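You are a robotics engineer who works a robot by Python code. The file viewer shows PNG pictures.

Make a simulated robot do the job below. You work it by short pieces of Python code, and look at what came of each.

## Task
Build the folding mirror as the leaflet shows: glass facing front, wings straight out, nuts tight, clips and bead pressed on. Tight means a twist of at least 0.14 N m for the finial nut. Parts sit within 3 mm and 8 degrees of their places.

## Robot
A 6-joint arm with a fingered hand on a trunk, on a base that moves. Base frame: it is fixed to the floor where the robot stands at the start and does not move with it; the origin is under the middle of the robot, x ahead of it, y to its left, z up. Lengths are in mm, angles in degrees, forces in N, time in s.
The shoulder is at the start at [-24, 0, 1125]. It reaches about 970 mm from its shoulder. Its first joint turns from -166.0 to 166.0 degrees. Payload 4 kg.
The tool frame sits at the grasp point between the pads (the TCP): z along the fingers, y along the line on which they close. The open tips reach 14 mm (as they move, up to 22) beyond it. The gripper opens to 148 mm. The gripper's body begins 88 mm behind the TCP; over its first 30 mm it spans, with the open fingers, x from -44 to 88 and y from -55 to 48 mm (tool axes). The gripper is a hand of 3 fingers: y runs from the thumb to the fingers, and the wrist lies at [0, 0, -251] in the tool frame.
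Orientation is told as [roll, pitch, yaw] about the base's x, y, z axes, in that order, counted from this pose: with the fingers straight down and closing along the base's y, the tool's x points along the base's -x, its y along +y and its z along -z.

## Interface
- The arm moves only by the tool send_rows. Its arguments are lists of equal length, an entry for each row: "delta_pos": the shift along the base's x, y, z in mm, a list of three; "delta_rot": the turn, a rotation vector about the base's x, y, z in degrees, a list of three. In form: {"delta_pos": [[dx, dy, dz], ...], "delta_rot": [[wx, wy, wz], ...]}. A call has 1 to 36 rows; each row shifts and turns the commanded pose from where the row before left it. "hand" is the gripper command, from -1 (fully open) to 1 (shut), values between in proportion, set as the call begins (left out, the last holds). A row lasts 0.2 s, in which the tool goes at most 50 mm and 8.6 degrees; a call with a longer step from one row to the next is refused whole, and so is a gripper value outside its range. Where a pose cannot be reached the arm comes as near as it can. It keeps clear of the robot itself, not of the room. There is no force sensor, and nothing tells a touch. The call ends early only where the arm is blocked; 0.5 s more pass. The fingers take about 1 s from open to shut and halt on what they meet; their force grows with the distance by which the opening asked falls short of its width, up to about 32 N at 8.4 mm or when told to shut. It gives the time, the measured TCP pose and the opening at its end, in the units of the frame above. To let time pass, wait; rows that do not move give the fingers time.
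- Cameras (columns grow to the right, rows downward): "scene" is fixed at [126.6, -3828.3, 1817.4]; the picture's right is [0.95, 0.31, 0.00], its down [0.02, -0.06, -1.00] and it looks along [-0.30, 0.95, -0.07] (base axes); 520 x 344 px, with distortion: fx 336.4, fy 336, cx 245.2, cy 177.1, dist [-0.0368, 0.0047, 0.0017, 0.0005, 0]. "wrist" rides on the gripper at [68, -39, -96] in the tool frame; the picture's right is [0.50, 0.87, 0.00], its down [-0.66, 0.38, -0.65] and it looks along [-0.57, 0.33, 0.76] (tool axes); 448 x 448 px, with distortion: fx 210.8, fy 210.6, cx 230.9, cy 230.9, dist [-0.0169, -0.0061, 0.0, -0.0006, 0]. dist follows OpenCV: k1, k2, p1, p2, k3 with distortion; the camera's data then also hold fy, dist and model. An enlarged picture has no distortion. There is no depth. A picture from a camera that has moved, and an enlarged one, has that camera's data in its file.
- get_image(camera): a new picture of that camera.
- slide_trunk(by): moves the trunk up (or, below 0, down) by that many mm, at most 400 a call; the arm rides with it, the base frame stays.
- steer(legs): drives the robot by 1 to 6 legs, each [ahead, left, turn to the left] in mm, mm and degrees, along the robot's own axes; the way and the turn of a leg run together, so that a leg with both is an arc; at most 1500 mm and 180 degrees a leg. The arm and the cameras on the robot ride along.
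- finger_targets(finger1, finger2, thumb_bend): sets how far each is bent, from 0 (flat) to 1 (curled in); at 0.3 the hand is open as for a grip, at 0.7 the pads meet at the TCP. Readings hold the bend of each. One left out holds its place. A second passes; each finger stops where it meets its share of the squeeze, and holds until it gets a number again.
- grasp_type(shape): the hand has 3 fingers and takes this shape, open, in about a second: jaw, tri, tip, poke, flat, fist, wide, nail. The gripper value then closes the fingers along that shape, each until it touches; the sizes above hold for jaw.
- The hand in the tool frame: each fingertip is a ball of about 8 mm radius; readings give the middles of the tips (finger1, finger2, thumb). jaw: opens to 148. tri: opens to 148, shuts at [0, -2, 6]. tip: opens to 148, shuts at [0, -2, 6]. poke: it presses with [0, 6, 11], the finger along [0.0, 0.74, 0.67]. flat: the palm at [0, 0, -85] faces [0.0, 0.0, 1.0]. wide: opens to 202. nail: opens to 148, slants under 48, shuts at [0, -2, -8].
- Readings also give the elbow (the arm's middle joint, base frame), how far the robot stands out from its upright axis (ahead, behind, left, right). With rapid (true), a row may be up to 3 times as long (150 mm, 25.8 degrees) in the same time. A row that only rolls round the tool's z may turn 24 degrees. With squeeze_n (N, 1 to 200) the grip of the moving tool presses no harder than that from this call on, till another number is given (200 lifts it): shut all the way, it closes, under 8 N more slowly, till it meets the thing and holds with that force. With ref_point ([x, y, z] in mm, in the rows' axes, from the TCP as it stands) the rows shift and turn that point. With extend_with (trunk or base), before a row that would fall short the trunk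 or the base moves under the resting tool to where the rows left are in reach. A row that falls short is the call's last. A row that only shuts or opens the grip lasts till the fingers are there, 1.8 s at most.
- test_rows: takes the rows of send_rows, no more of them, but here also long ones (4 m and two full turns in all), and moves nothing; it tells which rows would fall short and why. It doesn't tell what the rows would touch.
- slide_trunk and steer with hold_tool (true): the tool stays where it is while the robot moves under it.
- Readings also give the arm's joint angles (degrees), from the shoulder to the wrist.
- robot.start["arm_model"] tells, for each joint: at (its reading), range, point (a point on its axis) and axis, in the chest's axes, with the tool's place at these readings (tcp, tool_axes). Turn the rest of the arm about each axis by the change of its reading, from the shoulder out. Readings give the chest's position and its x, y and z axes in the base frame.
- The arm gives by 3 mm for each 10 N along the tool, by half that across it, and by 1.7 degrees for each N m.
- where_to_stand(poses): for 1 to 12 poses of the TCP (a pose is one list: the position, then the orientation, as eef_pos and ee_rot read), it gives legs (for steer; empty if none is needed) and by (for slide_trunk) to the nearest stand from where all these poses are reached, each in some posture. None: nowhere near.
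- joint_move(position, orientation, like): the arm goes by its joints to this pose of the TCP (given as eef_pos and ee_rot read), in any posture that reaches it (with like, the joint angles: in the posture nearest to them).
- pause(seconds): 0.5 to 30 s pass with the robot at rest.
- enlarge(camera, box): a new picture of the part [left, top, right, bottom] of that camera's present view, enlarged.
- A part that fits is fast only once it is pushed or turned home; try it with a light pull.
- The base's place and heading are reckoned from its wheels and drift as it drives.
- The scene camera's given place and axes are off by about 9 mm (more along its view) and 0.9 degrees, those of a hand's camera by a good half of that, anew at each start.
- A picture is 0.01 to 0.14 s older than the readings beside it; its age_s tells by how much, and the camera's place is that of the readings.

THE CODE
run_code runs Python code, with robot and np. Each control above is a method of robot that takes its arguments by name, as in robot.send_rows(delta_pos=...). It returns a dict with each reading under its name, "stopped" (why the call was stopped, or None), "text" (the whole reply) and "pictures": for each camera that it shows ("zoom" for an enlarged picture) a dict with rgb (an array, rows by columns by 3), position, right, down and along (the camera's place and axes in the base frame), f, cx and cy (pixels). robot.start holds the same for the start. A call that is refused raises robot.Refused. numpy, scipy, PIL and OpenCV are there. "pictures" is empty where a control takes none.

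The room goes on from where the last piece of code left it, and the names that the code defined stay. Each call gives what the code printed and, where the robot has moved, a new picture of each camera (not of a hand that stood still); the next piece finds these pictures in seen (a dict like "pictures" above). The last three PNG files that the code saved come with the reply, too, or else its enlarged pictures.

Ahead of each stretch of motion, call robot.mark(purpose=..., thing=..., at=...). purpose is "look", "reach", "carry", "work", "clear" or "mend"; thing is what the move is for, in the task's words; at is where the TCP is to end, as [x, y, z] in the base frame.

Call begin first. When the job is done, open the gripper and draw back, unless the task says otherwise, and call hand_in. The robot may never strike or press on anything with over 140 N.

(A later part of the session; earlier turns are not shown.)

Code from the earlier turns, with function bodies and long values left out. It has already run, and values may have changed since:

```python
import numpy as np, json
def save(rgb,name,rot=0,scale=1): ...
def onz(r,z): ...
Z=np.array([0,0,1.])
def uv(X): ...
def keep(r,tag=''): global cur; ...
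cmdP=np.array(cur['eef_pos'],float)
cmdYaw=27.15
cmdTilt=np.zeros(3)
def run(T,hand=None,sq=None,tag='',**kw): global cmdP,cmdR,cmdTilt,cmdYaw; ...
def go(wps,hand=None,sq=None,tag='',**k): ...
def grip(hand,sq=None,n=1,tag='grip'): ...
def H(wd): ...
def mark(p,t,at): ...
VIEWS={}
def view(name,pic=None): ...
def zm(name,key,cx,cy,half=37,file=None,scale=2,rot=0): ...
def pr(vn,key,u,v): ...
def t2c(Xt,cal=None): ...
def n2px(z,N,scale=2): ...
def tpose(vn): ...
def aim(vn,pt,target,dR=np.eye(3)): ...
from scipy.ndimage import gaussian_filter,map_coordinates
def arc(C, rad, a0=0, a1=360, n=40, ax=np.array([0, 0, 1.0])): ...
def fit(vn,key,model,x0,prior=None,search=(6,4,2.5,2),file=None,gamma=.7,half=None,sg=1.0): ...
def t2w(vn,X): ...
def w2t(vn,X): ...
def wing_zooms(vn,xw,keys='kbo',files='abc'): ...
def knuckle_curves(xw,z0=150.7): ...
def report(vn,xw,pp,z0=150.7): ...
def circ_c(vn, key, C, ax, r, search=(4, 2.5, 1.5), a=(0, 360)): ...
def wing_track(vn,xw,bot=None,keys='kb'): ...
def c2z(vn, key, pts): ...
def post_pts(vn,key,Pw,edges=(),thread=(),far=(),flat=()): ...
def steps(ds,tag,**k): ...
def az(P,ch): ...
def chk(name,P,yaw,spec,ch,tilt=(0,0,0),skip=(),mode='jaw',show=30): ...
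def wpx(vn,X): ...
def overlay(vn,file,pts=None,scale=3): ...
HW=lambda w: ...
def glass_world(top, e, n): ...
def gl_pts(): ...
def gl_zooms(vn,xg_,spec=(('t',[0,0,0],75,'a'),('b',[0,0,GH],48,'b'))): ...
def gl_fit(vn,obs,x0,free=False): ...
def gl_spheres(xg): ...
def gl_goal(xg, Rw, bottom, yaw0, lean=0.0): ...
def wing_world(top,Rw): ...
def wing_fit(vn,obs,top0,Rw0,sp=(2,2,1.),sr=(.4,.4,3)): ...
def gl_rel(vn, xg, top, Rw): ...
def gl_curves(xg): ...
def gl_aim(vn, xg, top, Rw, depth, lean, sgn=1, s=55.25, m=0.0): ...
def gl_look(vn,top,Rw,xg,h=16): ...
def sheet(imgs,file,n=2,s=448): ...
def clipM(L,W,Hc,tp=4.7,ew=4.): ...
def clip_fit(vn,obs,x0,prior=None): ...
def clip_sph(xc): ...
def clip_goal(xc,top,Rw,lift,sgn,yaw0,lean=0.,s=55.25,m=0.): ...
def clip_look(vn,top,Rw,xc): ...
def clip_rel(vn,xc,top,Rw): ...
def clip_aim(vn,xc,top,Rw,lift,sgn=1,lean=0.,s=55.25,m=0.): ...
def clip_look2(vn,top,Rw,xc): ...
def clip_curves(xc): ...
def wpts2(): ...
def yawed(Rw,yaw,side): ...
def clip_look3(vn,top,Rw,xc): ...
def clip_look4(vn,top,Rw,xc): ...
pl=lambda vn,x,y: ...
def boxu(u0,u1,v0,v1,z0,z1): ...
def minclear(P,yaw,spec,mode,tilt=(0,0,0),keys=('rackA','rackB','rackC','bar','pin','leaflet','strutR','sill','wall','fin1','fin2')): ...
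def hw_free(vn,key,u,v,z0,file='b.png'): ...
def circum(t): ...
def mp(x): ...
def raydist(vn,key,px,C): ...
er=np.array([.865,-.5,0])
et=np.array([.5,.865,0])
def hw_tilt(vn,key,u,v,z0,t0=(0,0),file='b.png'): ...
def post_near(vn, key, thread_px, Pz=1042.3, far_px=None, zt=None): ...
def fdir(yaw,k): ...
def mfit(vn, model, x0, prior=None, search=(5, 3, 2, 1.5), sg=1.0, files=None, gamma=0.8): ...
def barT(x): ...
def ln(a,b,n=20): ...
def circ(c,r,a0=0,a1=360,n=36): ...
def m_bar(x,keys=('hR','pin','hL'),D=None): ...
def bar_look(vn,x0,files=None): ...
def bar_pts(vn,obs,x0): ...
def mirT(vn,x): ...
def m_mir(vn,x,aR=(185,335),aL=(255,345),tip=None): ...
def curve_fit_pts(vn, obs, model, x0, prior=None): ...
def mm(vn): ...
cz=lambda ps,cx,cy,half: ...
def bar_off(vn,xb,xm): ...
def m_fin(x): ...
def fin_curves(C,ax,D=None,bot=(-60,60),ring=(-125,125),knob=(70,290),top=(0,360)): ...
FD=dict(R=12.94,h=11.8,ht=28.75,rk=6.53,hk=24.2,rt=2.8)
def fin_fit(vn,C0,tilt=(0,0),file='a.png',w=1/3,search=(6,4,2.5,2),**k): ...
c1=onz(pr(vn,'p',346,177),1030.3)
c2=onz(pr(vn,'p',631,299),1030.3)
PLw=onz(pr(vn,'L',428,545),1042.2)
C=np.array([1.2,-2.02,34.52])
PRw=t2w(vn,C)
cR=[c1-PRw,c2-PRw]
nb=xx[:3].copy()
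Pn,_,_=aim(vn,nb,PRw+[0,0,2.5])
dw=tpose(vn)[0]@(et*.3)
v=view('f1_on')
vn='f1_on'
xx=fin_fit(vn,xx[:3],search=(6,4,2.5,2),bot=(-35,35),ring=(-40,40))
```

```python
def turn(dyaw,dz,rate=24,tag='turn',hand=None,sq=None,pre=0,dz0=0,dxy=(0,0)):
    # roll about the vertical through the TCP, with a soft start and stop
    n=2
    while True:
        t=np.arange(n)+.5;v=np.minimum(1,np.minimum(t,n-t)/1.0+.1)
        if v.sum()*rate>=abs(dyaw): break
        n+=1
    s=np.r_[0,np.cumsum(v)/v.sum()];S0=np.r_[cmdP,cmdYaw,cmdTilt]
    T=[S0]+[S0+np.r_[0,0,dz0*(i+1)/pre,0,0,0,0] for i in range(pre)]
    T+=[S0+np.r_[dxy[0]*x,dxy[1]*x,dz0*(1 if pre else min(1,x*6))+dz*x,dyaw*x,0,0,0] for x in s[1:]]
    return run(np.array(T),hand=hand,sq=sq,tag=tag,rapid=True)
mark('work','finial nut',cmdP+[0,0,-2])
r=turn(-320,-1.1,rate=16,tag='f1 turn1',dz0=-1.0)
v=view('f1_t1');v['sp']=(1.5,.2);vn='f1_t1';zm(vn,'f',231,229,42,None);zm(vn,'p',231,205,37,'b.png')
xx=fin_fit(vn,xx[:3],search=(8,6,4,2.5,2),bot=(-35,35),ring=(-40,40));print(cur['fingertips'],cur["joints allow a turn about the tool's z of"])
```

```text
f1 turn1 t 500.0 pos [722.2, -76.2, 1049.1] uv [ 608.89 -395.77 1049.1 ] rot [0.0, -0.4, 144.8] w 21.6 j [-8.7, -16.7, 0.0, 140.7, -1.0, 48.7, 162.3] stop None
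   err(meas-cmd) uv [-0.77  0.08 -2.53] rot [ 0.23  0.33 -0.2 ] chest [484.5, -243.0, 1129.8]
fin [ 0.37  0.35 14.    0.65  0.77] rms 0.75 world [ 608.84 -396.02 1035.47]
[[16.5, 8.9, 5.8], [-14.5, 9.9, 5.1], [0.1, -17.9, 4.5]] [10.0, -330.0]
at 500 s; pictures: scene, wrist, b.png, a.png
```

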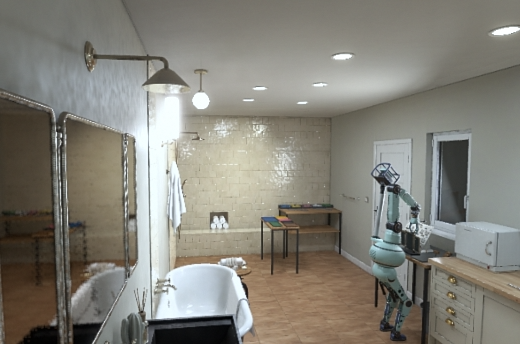

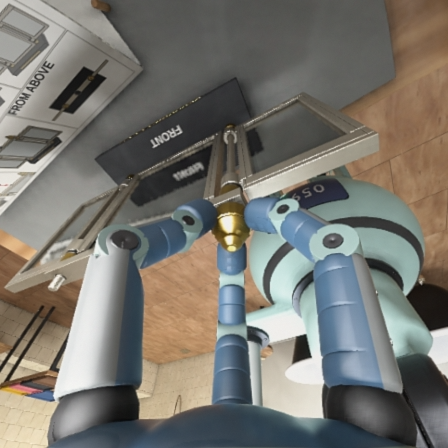

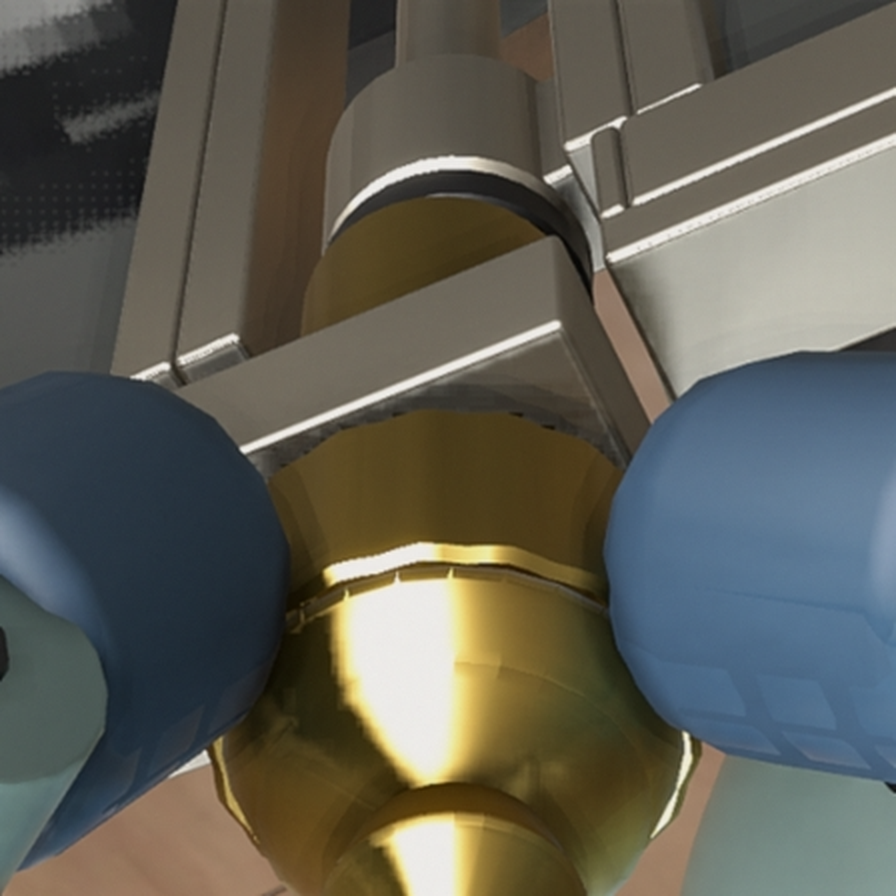

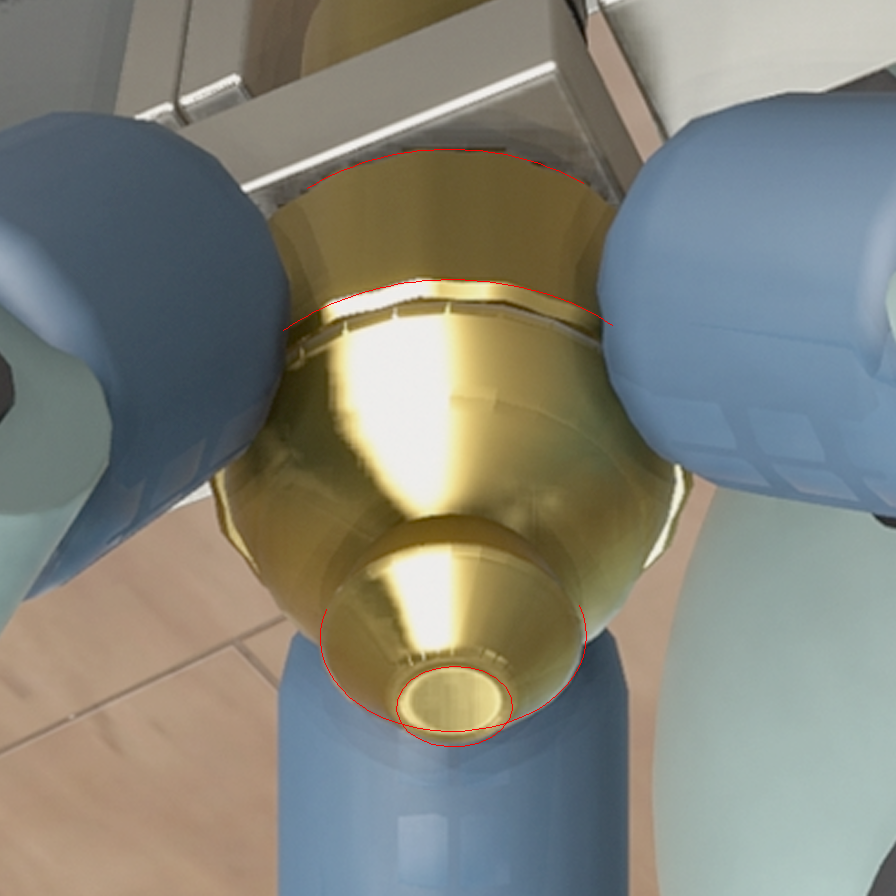

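```python
def gap(vn,key,px,corner,nb):
    Rm,Pm=tpose(vn);o,d=pr(vn,key,*px);N=t2w(vn,nb);tgt=(N+corner)[:2]
    s=((tgt-o[:2])@d[:2])/(d[:2]@d[:2]);X=o+s*d
    print('gap',round(N[2]-X[2],2),'side miss',np.round(np.linalg.norm(X[:2]-tgt),2),'bar top z',round(X[2],2));return N[2]-X[2]
gap('f1_t1','p',(559,321),cR[0],xx[:3]);gap('f1_on','p',(361,276),cR[0],np.array([.41,.24,13.81]));gap('f1_near','p',(371,236),cR[0],np.array([.33,.11,13.74]))
```

```text
gap 5.61 side miss 0.67 bar top z 1029.86
gap 9.12 side miss 0.2 bar top z 1030.73
gap 13.65 side miss 0.43 bar top z 1031.02
at 500 s; pictures: none, as the robot has not moved
```

```python
r=turn(320,0,tag='f1 back1',hand=H(37),pre=2)
v=view('f1_b1');v['sp']=(1.5,.2);vn='f1_b1';zm(vn,'f',231,229,42,None);zm(vn,'p',231,205,37,'b.png')
xx=fin_fit(vn,xx[:3],search=(10,8,6,4,2.5,2));print(cur['fingertips'])
```

```text
f1 back1 t 504.4 pos [721.4, -76.9, 1050.1] uv [ 607.86 -396.03 1050.1 ] rot [0.0, 0.1, 105.1] w 37.1 j [-9.2, -16.8, 0.0, 140.6, -1.7, 48.7, -157.1] stop None
   err(meas-cmd) uv [-1.8  -0.18 -1.53] rot [-0.1  -0.03  0.1 ] chest [484.4, -243.0, 1129.8]
fin [ 0.15  0.67 15.62 -0.45  1.17] rms 0.77 world [ 607.65 -395.74 1034.64]
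[[23.5, 12.9, 6.0], [-23.4, 14.9, 5.5], [0.0, -25.3, 5.7]]
at 504 s; pictures: scene, wrist, b.png, a.png
```

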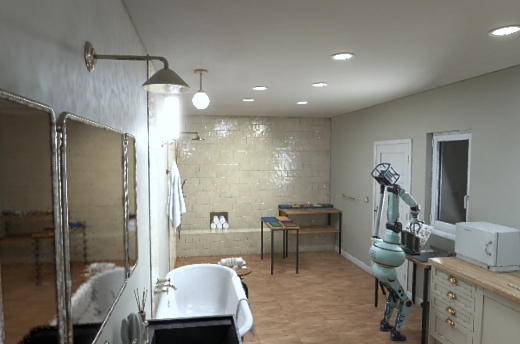

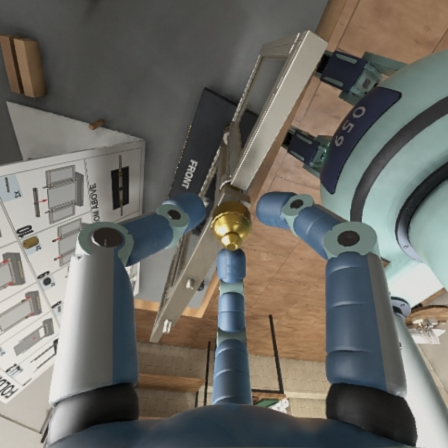

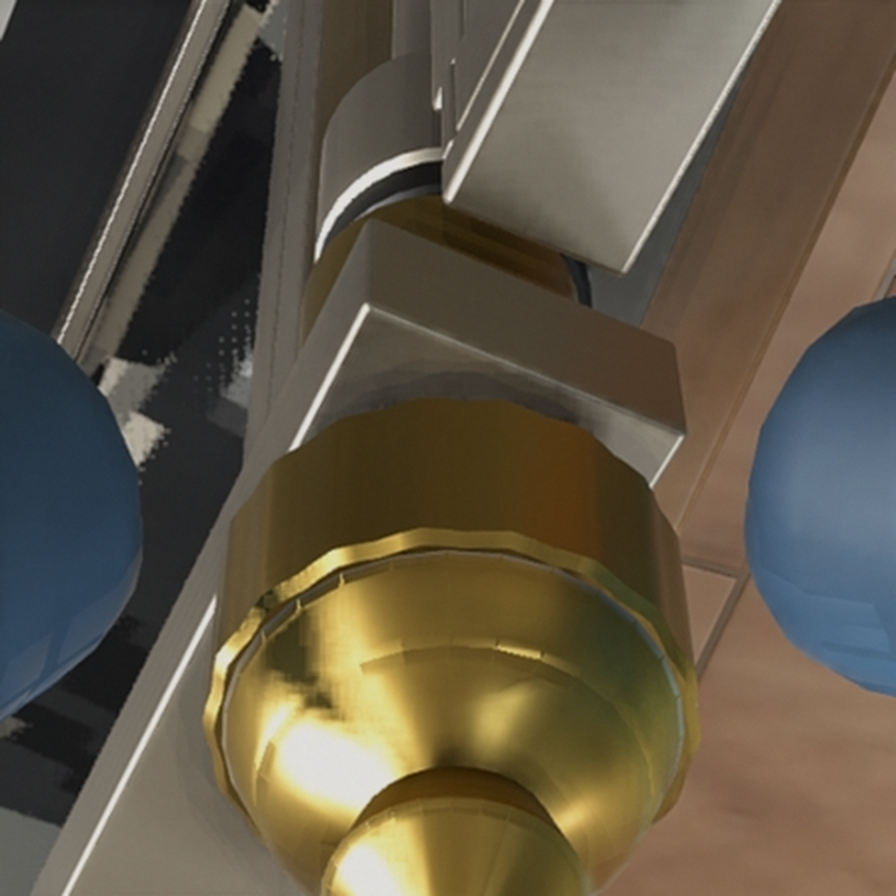

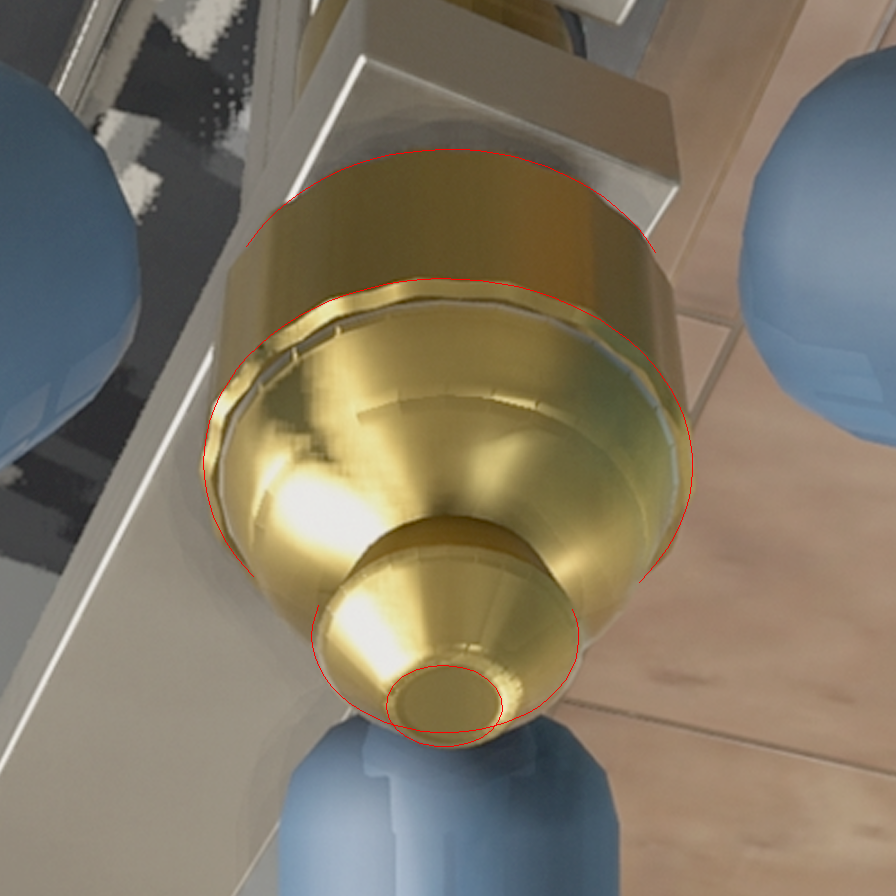

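```python
g=gap(vn,'p',(367,303),cR[0],xx[:3]);g=gap(vn,'p',(687,434),cR[1],xx[:3])
xx2=fin_fit(vn,xx[:3],search=(3,2,1.5),w=3,file=None);gap(vn,'p',(367,303),cR[0],xx2[:3])
```

```text
gap 5.12 side miss 0.22 bar top z 1029.52
gap 5.08 side miss 0.22 bar top z 1029.56
fin [ 0.23  0.39 15.21  0.5   0.25] rms 0.53 world [ 607.91 -395.87 1035.05]
gap 5.2 side miss 0.0 bar top z 1029.85
at 504 s; pictures: none, as the robot has not moved
```

```python
mark('work','finial nut',cmdP+[0,0,-4])
r=turn(-320,-3.0,rate=22,tag='f1 turn2',hand=1,pre=3,dz0=-.7)
v=view('f1_t2');v['sp']=(1.5,.2);vn='f1_t2';zm(vn,'f',231,229,42,None);zm(vn,'p',231,205,37,'b.png')
xx=fin_fit(vn,[.3,.3,14.3],search=(8,6,4,2.5,2),bot=(-35,35),ring=(-40,40),w=2);print(cur['fingertips'],cur["joints allow a turn about the tool's z of"])
```

```text
f1 turn2 t 509.4 pos [723.5, -76.9, 1047.2] uv [ 609.73 -396.98 1047.2 ] rot [0.1, 0.1, 145.0] w 22.6 j [-9.1, -16.5, 0.0, 141.0, -1.7, 48.0, 163.1] stop None
   err(meas-cmd) uv [ 0.08 -1.13 -0.73] rot [-0.14 -0.02 -0.  ] chest [484.4, -243.0, 1129.8]
fin [ 1.97  0.68 10.97 -2.77 -0.14] rms 0.71 world [ 609.34 -398.68 1036.31]
[[16.0, 7.6, 6.6], [-15.6, 8.5, 4.6], [-0.2, -17.6, 4.6]] [10.0, -330.0]
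at 509 s; pictures: scene, wrist, b.png, a.png
```

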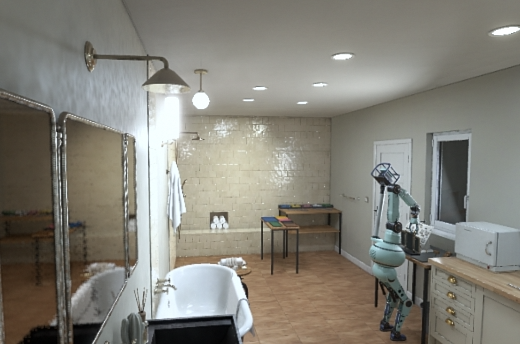

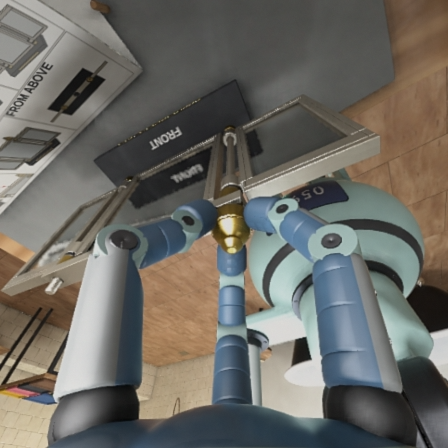

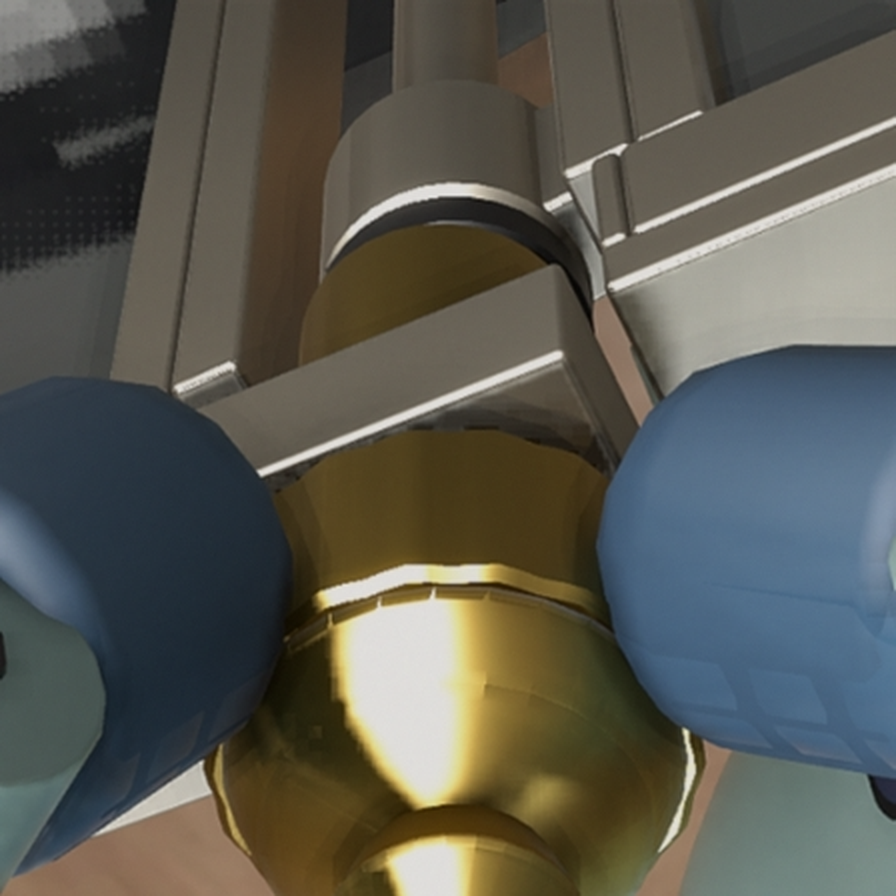

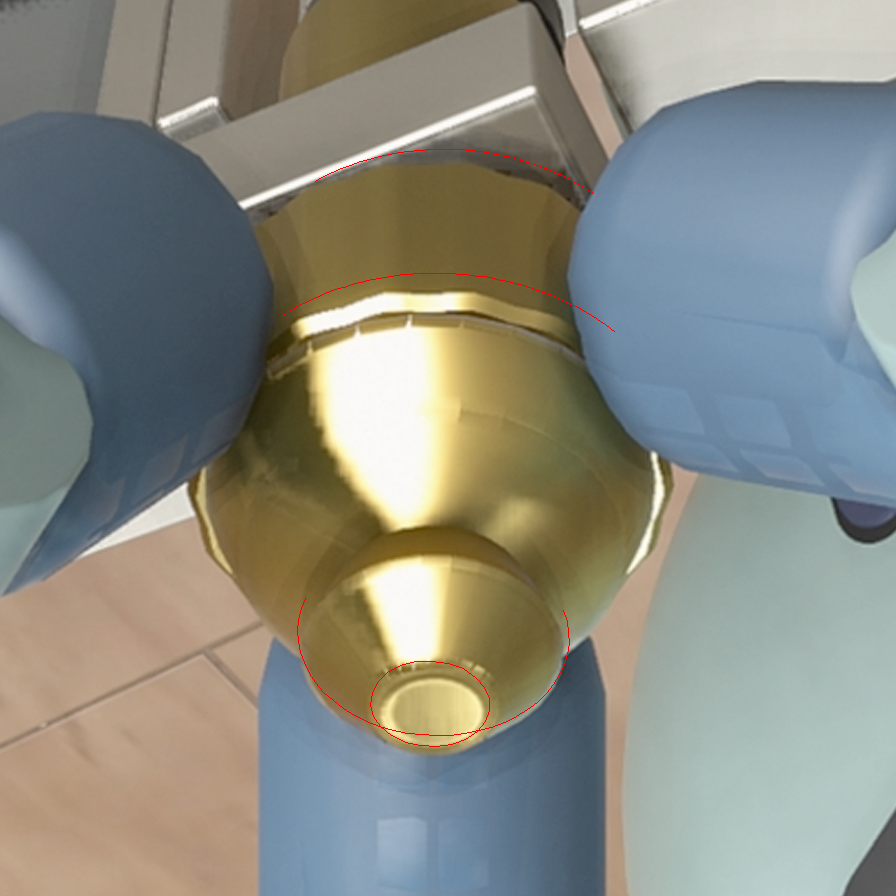

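```python
def fin_auto(vn,held=True,file='a.png'):
    z=VIEWS[vn]['zs']['f'];im=np.sqrt(z['rgb'].astype(float)/255)*255;im=np.stack([gaussian_filter(im[...,c],.9) for c in range(3)],-1)
    gx=np.gradient(im,axis=1);gy=np.gradient(im,axis=0);ax=tpose(vn)[0].T@(-Z)
    k=dict(bot=(-35,35),ring=(-40,40)) if held else {}
    def curves(C):
        cs=fin_curves(C,ax,**k)
        if held: cs+=[arc(C-FD['h']*ax,FD['R']-.1,88,120,12,ax),arc(C-FD['h']*ax,FD['R']-.1,240,272,12,ax)]
        return cs
    def score(C):
        s=0
        for c in curves(C):
            p=t2c(c)*z['f']+[z['cx'],z['cy']];t=np.gradient(p,axis=0);n=np.c_[-t[:,1],t[:,0]];n/=np.linalg.norm(n,axis=1)[:,None]
            i=np.clip(p.round().astype(int),0,447);g=np.linalg.norm(gx[i[:,1],i[:,0]]*n[:,:1]+gy[i[:,1],i[:,0]]*n[:,1:],axis=1);s+=np.minimum(g,8).mean()
        return s
    best=max(((score(er*a+et*b+[0,0,c]),a,b,c) for c in np.arange(10,19.1,1.) for a in np.arange(-2.4,2.5,.2) for b in np.arange(-1.8,1.9,.3)))
    C0=er*best[1]+et*best[2]+[0,0,best[3]]
    x,rms=fit(vn,'f',curves,C0,file=file,search=(2.5,2,1.5));print('nut',x,'rms',round(rms,2),'world',uv(t2w(vn,x)));return x
nb=fin_auto('f1_t2');gap('f1_t2','p',(561,351),cR[0],nb)
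nb1=fin_auto('f1_t1',file=None);gap('f1_t1','p',(559,321),cR[0],nb1)
nb1=fin_auto('f1_b1',held=False,file=None);gap('f1_b1','p',(367,303),cR[0],nb1)
```

```text
nut [ 0.03  0.65 12.45] rms 0.61 world [ 608.46 -396.96 1034.83]
gap 4.81 side miss 0.74 bar top z 1030.02
nut [ 0.3   0.5  13.89] rms 0.6 world [ 608.67 -396.03 1035.58]
gap 5.95 side miss 0.76 bar top z 1029.62
nut [ 0.38  0.37 14.77] rms 0.62 world [ 607.89 -396.03 1035.5 ]
gap 5.4 side miss 0.06 bar top z 1030.1
at 509 s; pictures: a.png
```

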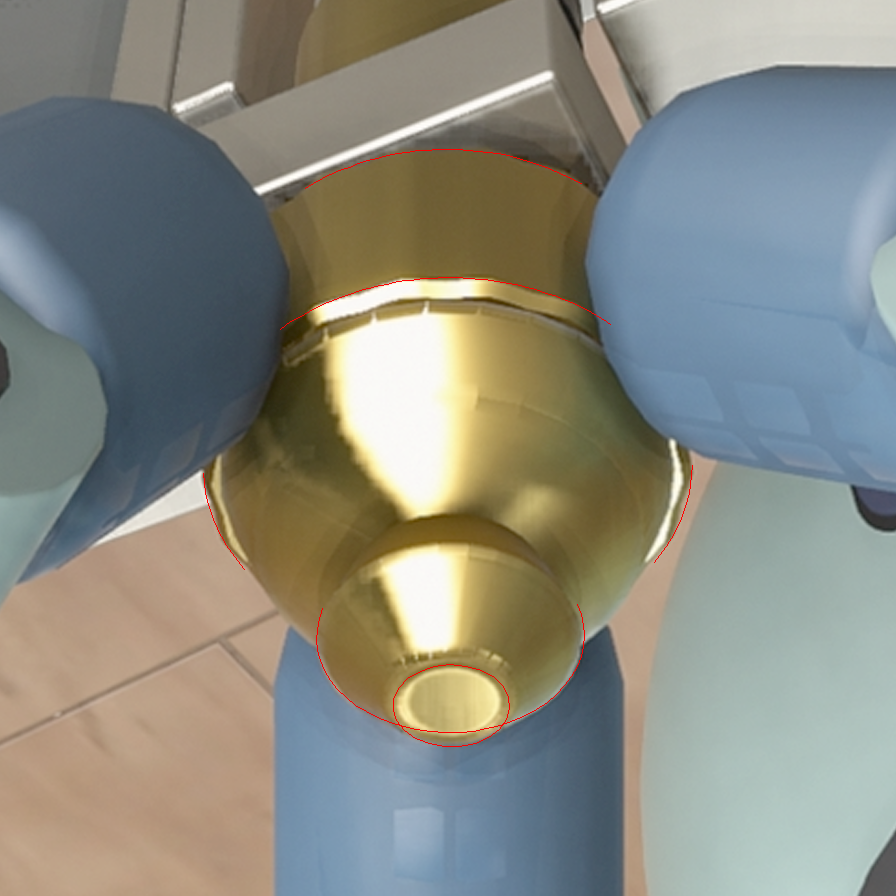

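```python
def corner_px(vn,key,corner,nb,gap0):
    X=t2w(vn,nb)+np.r_[corner[:2],-gap0];return n2px(VIEWS[vn]['zs'][key],t2c(w2t(vn,X)[None]),2)[0]
def look_nut(vn,held=True,file=None,pf='b.png'):
    v=view(vn);v['sp']=(1.5,.2);zm(vn,'f',231,229,42,None);zm(vn,'p',231,205,37,pf);print(cur['fingertips']);return fin_auto(vn,held,file)
turn(320,1.8,rate=25,tag='f1 back2',hand=H(36),pre=1)
turn(-320,-1.1,rate=25,tag='f1 turn3',hand=1,pre=3)
nb3=look_nut('f1_t3',pf='a.png')
turn(320,0,rate=25,tag='f1 back3',hand=H(36),pre=1)
turn(-320,-1.1,rate=25,tag='f1 turn4',hand=1,pre=3)
nb4=look_nut('f1_t4',pf='b.png')
```

```text
f1 back2 t 513.4 pos [721.8, -76.1, 1048.7] uv [ 608.58 -395.5  1048.7 ] rot [0.0, 0.1, 105.1] w 35.5 j [-9.1, -16.6, 0.0, 140.8, -1.8, 48.3, -157.0] stop None
   err(meas-cmd) uv [-1.08  0.35 -1.03] rot [-0.1  -0.03  0.1 ] chest [484.4, -243.0, 1129.8]
f1 turn3 t 518.1 pos [723.2, -75.2, 1046.6] uv [ 610.24 -395.33 1046.6 ] rot [-0.1, 0.2, 144.9] w 19.7 j [-9.3, -16.5, 0.0, 141.0, -1.8, 47.8, 163.4] stop None
   err(meas-cmd) uv [ 0.58  0.52 -2.03] rot [-0.03 -0.22 -0.1 ] chest [484.9, -243.0, 1129.8]
[[16.3, 9.0, 4.6], [-16.4, 8.8, 5.0], [0.3, -16.0, 5.3]]
nut [-0.22  1.66 13.6 ] rms 0.58 world [ 608.52 -395.59 1033.25]
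f1 back3 t 522.1 pos [723.2, -75.7, 1046.7] uv [ 610.01 -395.78 1046.7 ] rot [0.1, 0.1, 105.0] w 37.9 j [-9.1, -16.2, 0.0, 140.8, -1.8, 48.2, -156.9] stop None
   err(meas-cmd) uv [ 0.35  0.07 -1.93] rot [-0.12  0.07 -0.  ] chest [484.5, -243.0, 1129.8]
f1 turn4 t 526.8 pos [723.1, -76.7, 1045.0] uv [ 609.47 -396.62 1045.  ] rot [0.0, -0.4, 144.8] w 22.8 j [-8.7, -16.2, 0.0, 141.1, -1.2, 47.6, 162.4] stop None
   err(meas-cmd) uv [-0.19 -0.77 -2.53] rot [ 0.23  0.33 -0.2 ] chest [484.5, -243.0, 1129.8]
[[16.7, 8.4, 5.3], [-16.0, 9.2, 5.1], [-0.1, -16.4, 5.5]]
nut [-0.33  0.96 12.67] rms 0.61 world [ 608.53 -396.41 1033.18]
at 527 s; pictures: scene, wrist, a.png, b.png
```

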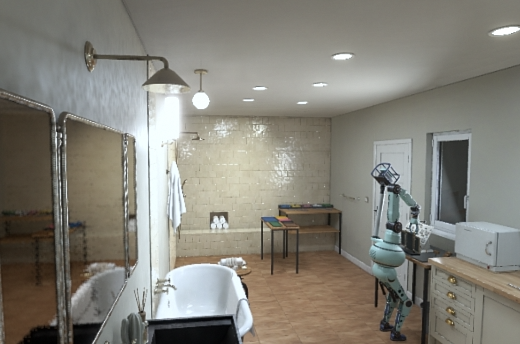

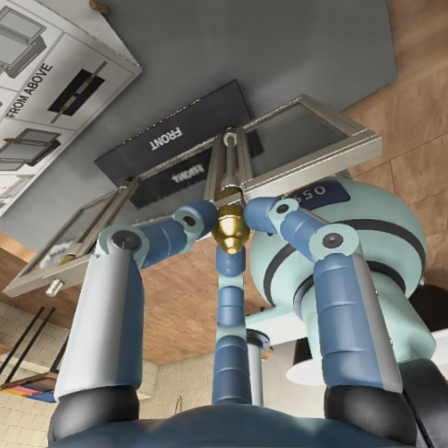

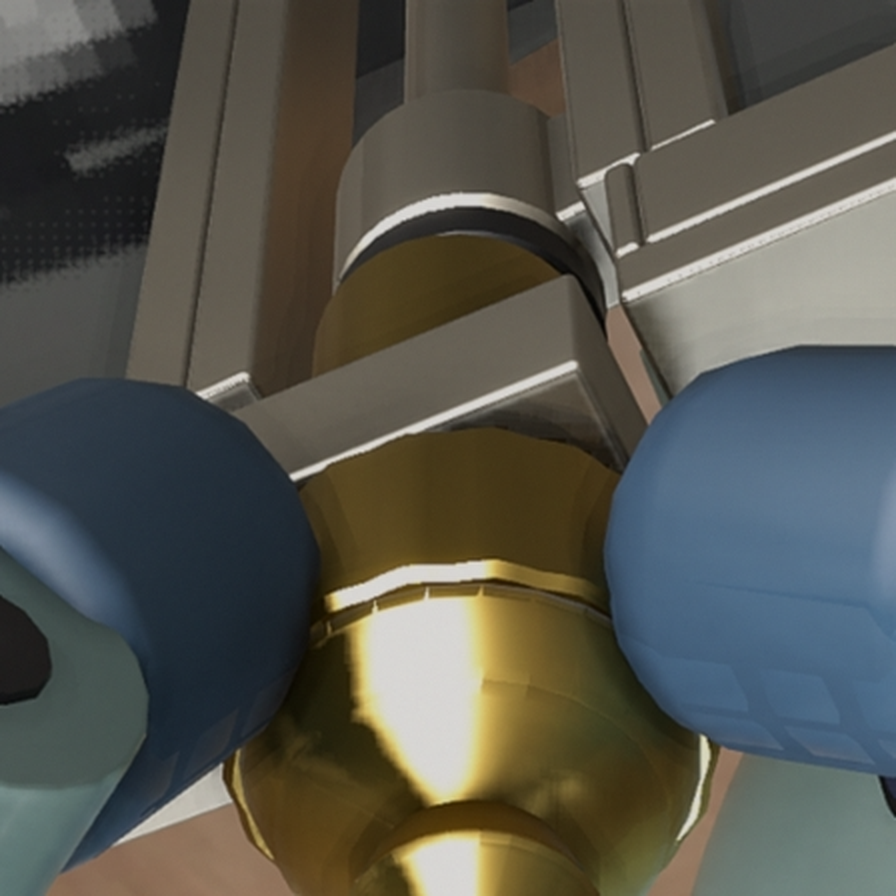

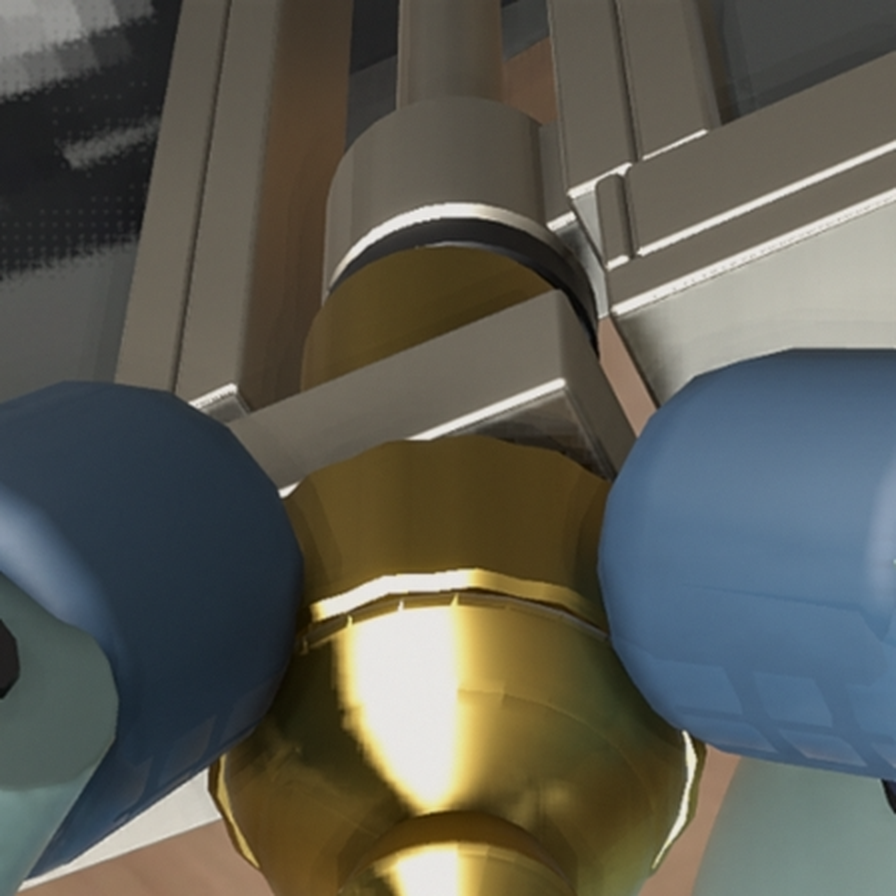

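```python
gap('f1_t3','p',(576,362),cR[0],nb3);gap('f1_t4','p',(564,380),cR[0],nb4)
```

```text
gap 3.7 side miss 0.65 bar top z 1029.55
gap 2.54 side miss 0.73 bar top z 1030.64
at 527 s; pictures: none, as the robot has not moved
```

```python
turn(320,.6,rate=25,tag='f1 back4',hand=H(36),pre=1)
nbb=look_nut('f1_b4',held=False,pf='a.png')
turn(-320,-.6,rate=25,tag='f1 turn5',hand=1,pre=3)
nb5=look_nut('f1_t5',pf='b.png')
```

```text
f1 back4 t 530.9 pos [723.2, -77.0, 1045.1] uv [ 609.42 -396.93 1045.1 ] rot [0.2, -0.1, 105.3] w 37.1 j [-8.9, -16.3, 0.0, 141.0, -1.4, 47.9, -157.6] stop None
   err(meas-cmd) uv [-0.24 -1.08 -3.03] rot [0.04 0.22 0.3 ] chest [484.4, -243.1, 1129.8]
[[21.9, 13.4, 5.9], [-22.8, 13.1, 5.7], [0.2, -24.5, 5.0]]
nut [-0.05  0.55 13.85] rms 0.56 world [ 608.99 -396.08 1032.71]
f1 turn5 t 536.3 pos [722.5, -76.7, 1045.7] uv [ 608.93 -396.35 1045.7 ] rot [-0.1, -0.1, 145.2] w 22.3 j [-8.9, -16.2, 0.0, 141.1, -1.4, 47.7, 162.5] stop None
   err(meas-cmd) uv [-0.73 -0.5  -1.83] rot [0.14 0.02 0.2 ] chest [484.4, -243.3, 1129.8]
[[16.7, 8.7, 6.4], [-14.6, 9.3, 6.6], [-0.3, -17.6, 5.5]]
nut [-0.04  0.77 13.83] rms 0.58 world [ 607.98 -396.27 1031.58]
at 536 s; pictures: scene, wrist, a.png, b.png
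```

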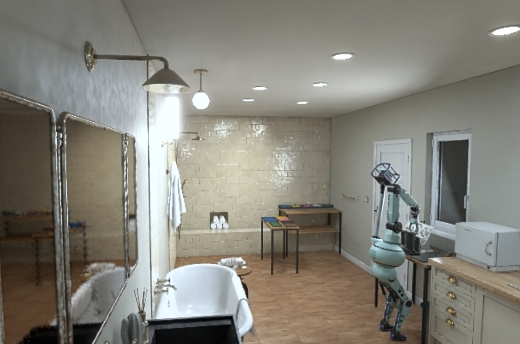

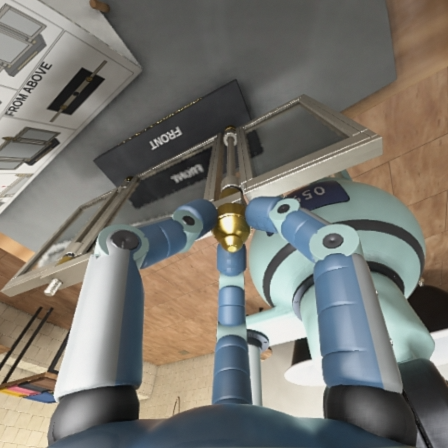

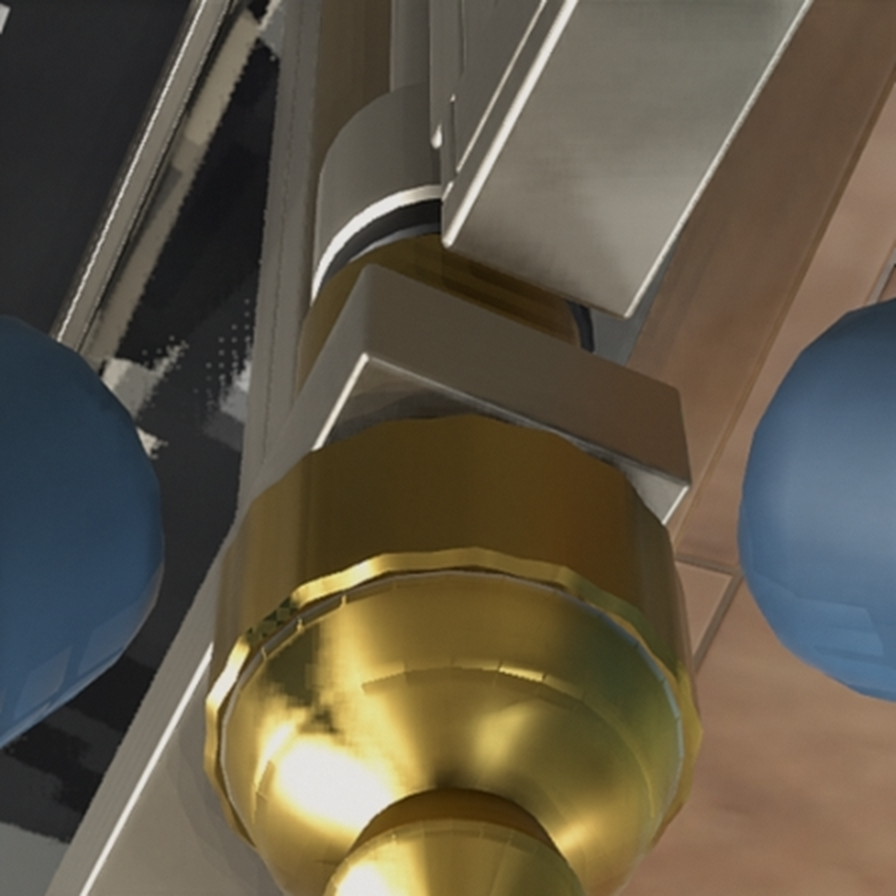

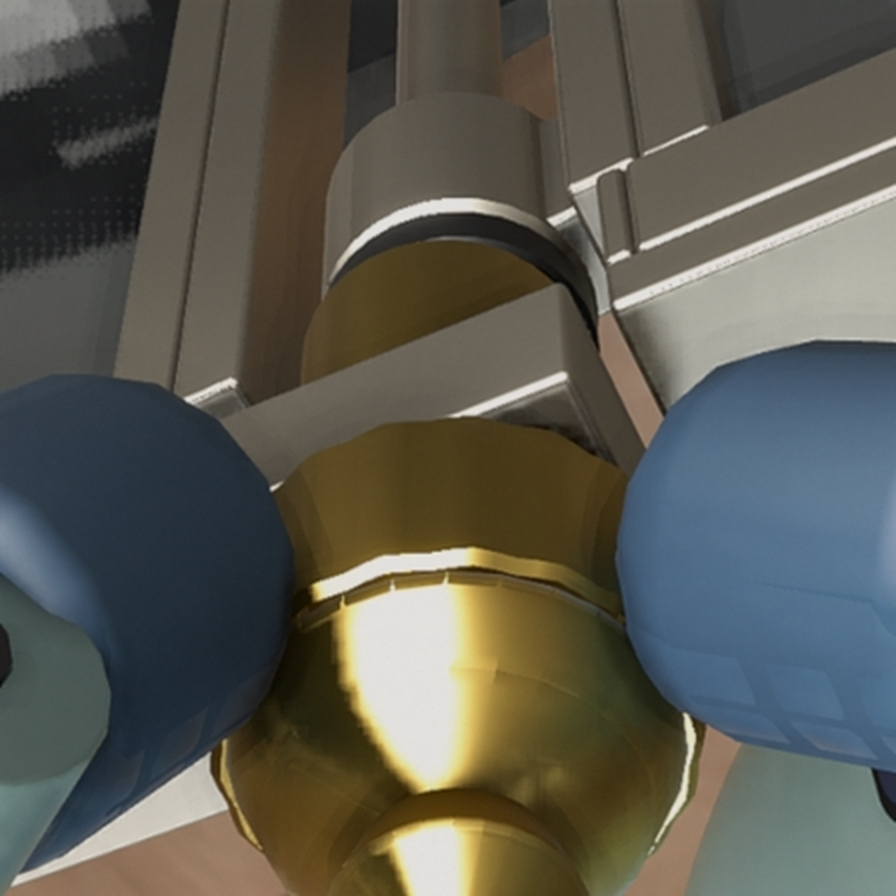

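```python
gap('f1_b4','p',(366,354),cR[0],nbb);gap('f1_t5','p',(566,373),cR[0],nb5)
def twist():
    t=np.array(cur['fingertips']);a=(np.degrees(np.arctan2(t[:,1],t[:,0]))-[30,150,270]+180)%360-180
    print('finger angles',a.round(1),'mean',a.mean().round(1),'r',np.hypot(t[:,0],t[:,1]).round(1),'z',t[:,2])
twist()
turn(320,0,rate=25,tag='f1 back5',hand=H(36),pre=1)
turn(-200,-.2,rate=22,tag='f1 turn6a',hand=1,pre=3);twist()
nb6=look_nut('f1_t6a',pf='b.png')
```

```text
gap 1.96 side miss 0.0 bar top z 1030.75
gap 1.52 side miss 0.68 bar top z 1030.06
finger angles [-2.5 -2.5 -1. ] mean -2.0 r [18.8 17.3 17.6] z [6.4 6.6 5.5]
f1 back5 t 541.0 pos [721.9, -77.4, 1045.7] uv [ 608.08 -396.7  1045.7 ] rot [0.2, -0.1, 105.0] w 35.3 j [-9.0, -16.3, 0.0, 141.2, -1.4, 47.7, -157.3] stop None
   err(meas-cmd) uv [-1.58 -0.85 -1.83] rot [0.04 0.22 0.  ] chest [484.4, -243.0, 1129.8]
f1 turn6a t 544.5 pos [725.5, -73.0, 1044.6] uv [ 613.28 -394.41 1044.6 ] rot [-0.1, 0.6, -95.2] w 16.3 j [-9.0, -16.2, 0.0, 141.0, -1.1, 47.2, 42.8] stop None
   err(meas-cmd) uv [ 3.63  1.44 -2.73] rot [ 0.61  0.05 -0.2 ] chest [486.0, -242.2, 1130.3]
finger angles [ 13.9 -36.7   0.3] mean -7.5 r [ 7.1 13.2 18.7] z [2.  3.2 6. ]
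[[5.1, 4.9, 2.0], [-5.2, 12.1, 3.2], [0.1, -18.7, 6.0]]
nut [ 1.08 -2.04  9.82] rms 0.4 world [ 612.08 -392.04 1035.71]
at 545 s; pictures: scene, wrist, b.png
```

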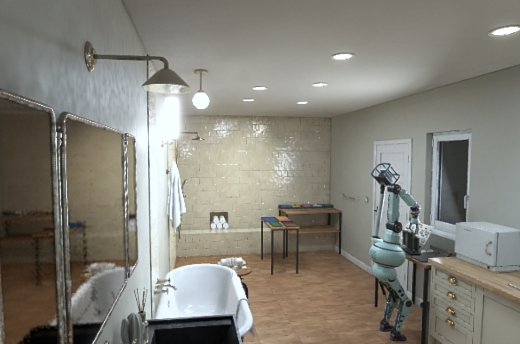

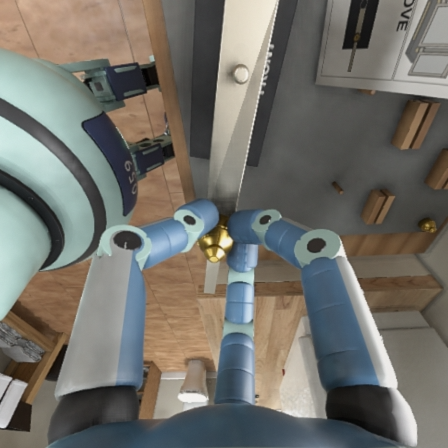

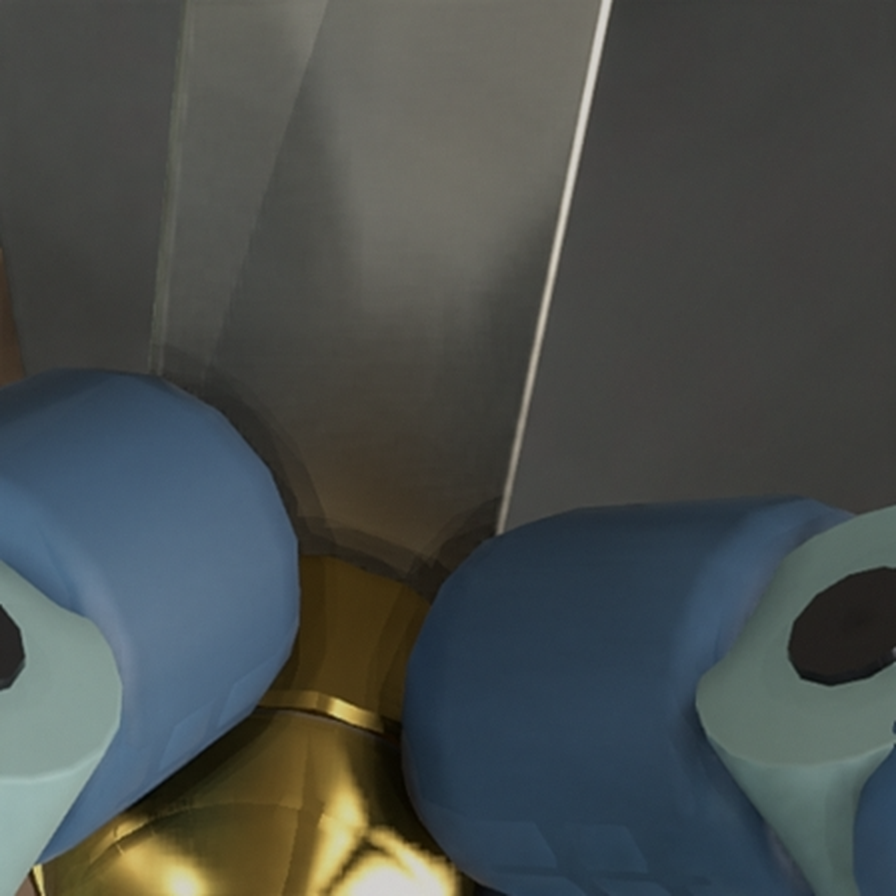

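```python
vn='f1_t6a';zm(vn,'f',220,240,42,'a.png');zm(vn,'pin',241,74,40,'b.png');save(VIEWS[vn]['pic']['rgb'],'c.png',scale=2)
print(cur['bend'],uv(tpose(vn)[1]))
```

```text
[0.72, 0.7, 0.65] [ 613.17 -394.13 1045.51]
at 545 s; pictures: a.png, b.png, c.png
```

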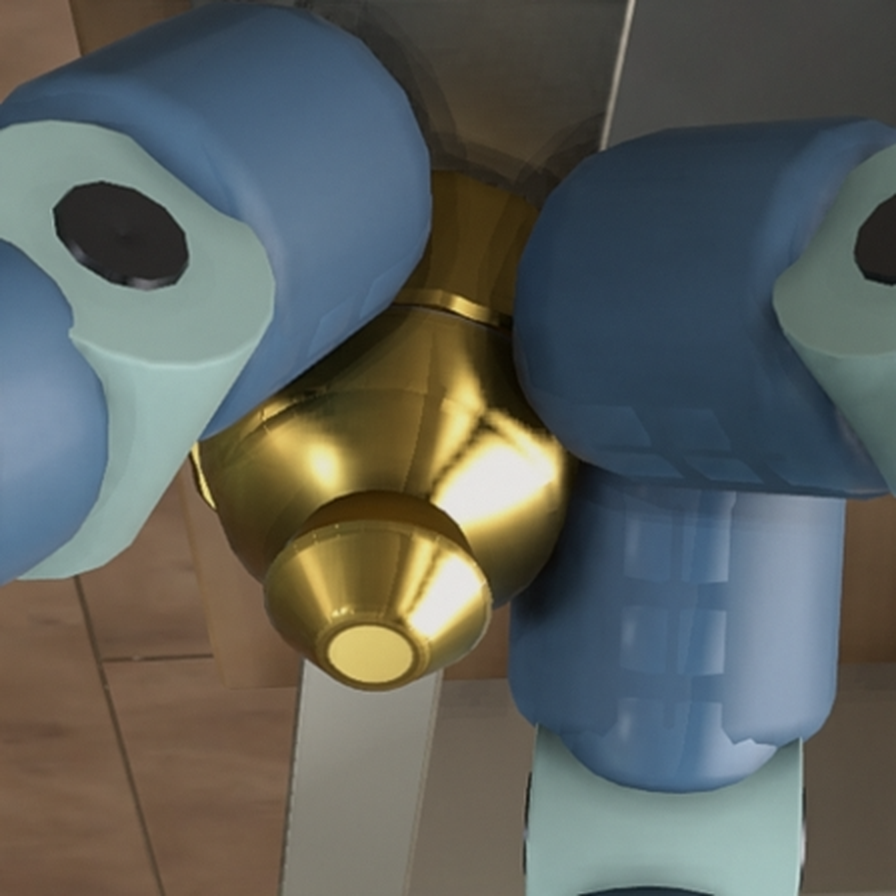

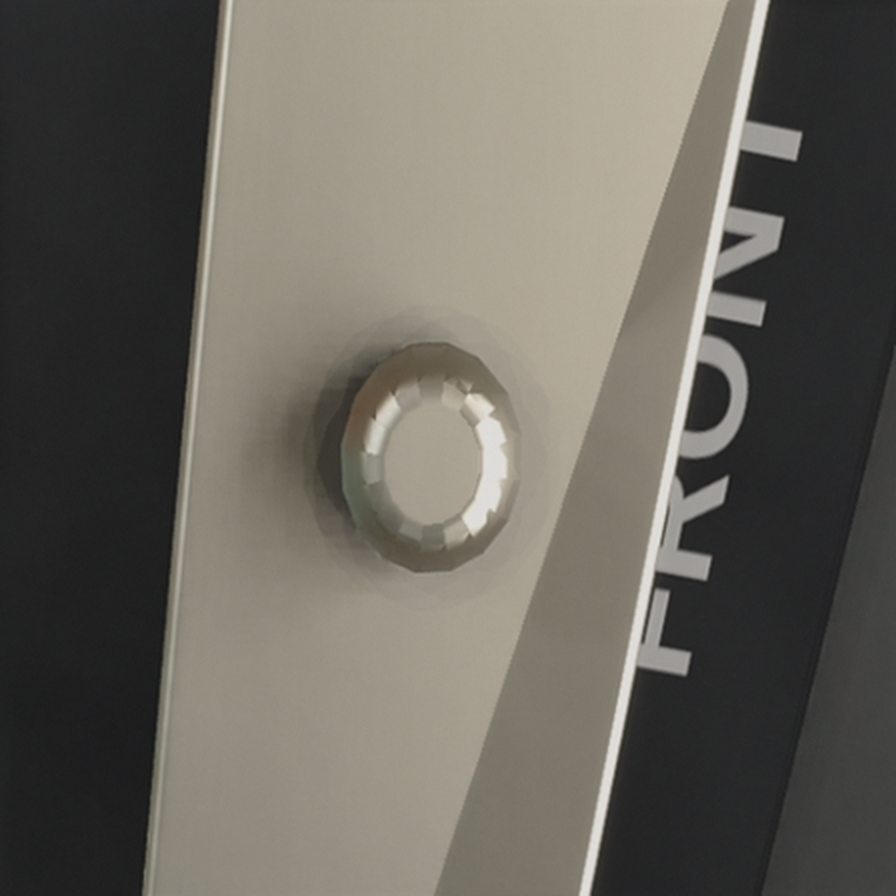

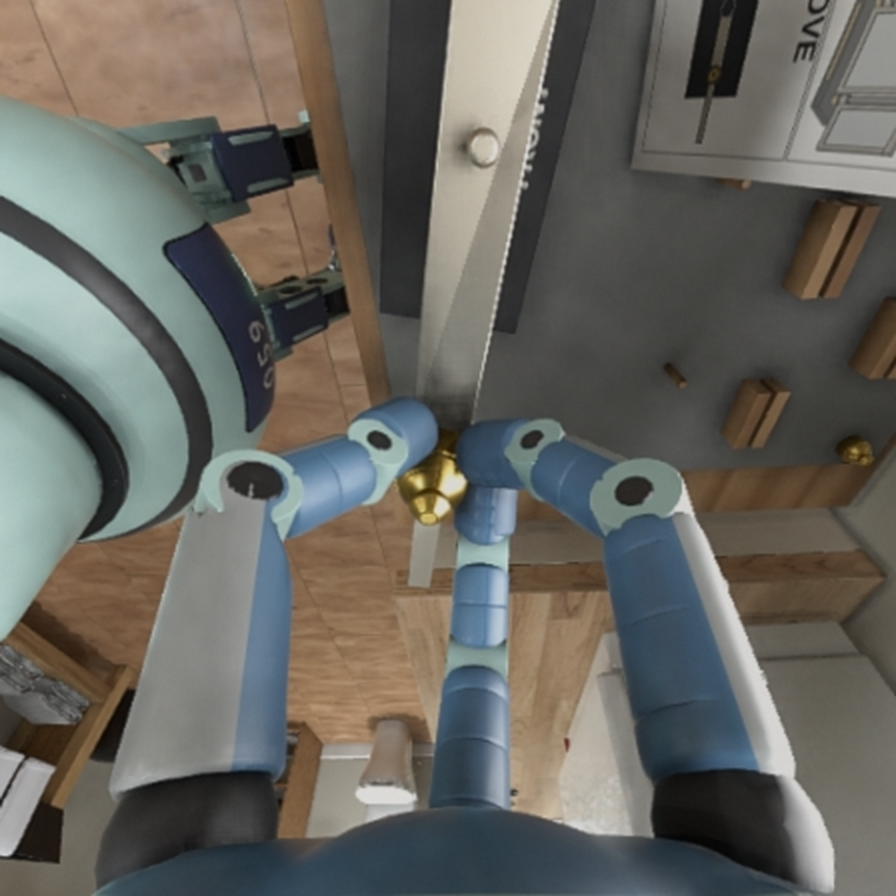

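```python
print('nut top',uv(onz(pr(vn,'f',371,655),1059.6)),w2t(vn,onz(pr(vn,'f',371,655),1059.6)),'pin',uv(onz(pr(vn,'pin',433,462),1039.5)))
mark('mend','finial nut',cmdP)
grip(H(44),None,1,'f1 open')
nbo=look_nut('f1_o',held=False,file='a.png');vn='f1_o';zm(vn,'pin',250,74,40,'c.png');twist()
```

```text
nut top [ 601.86 -403.51 1059.6 ] [-13.82  -4.58 -14.23] pin [ 620.39 -315.71 1039.5 ]
f1 open t 546.2 pos [723.9, -76.9, 1045.9] uv [ 610.09 -397.16 1045.9 ] rot [0.0, 0.3, -95.1] w 44.3 j [-8.9, -16.4, 0.0, 141.3, -1.3, 47.4, 42.6] stop None
   err(meas-cmd) uv [ 0.43 -1.31 -1.43] rot [ 0.3  -0.03 -0.1 ] chest [485.3, -244.0, 1129.2]
[[26.6, 15.2, 5.9], [-27.1, 14.8, 5.6], [-0.7, -29.6, 5.7]]
nut [-2.42  1.31 10.78] rms 0.51 world [ 609.66 -399.53 1035.78]
finger angles [-0.3  1.4 -1.4] mean -0.1 r [30.6 30.9 29.6] z [5.9 5.6 5.7]
at 546 s; pictures: scene, wrist, b.png, a.png, c.png
```

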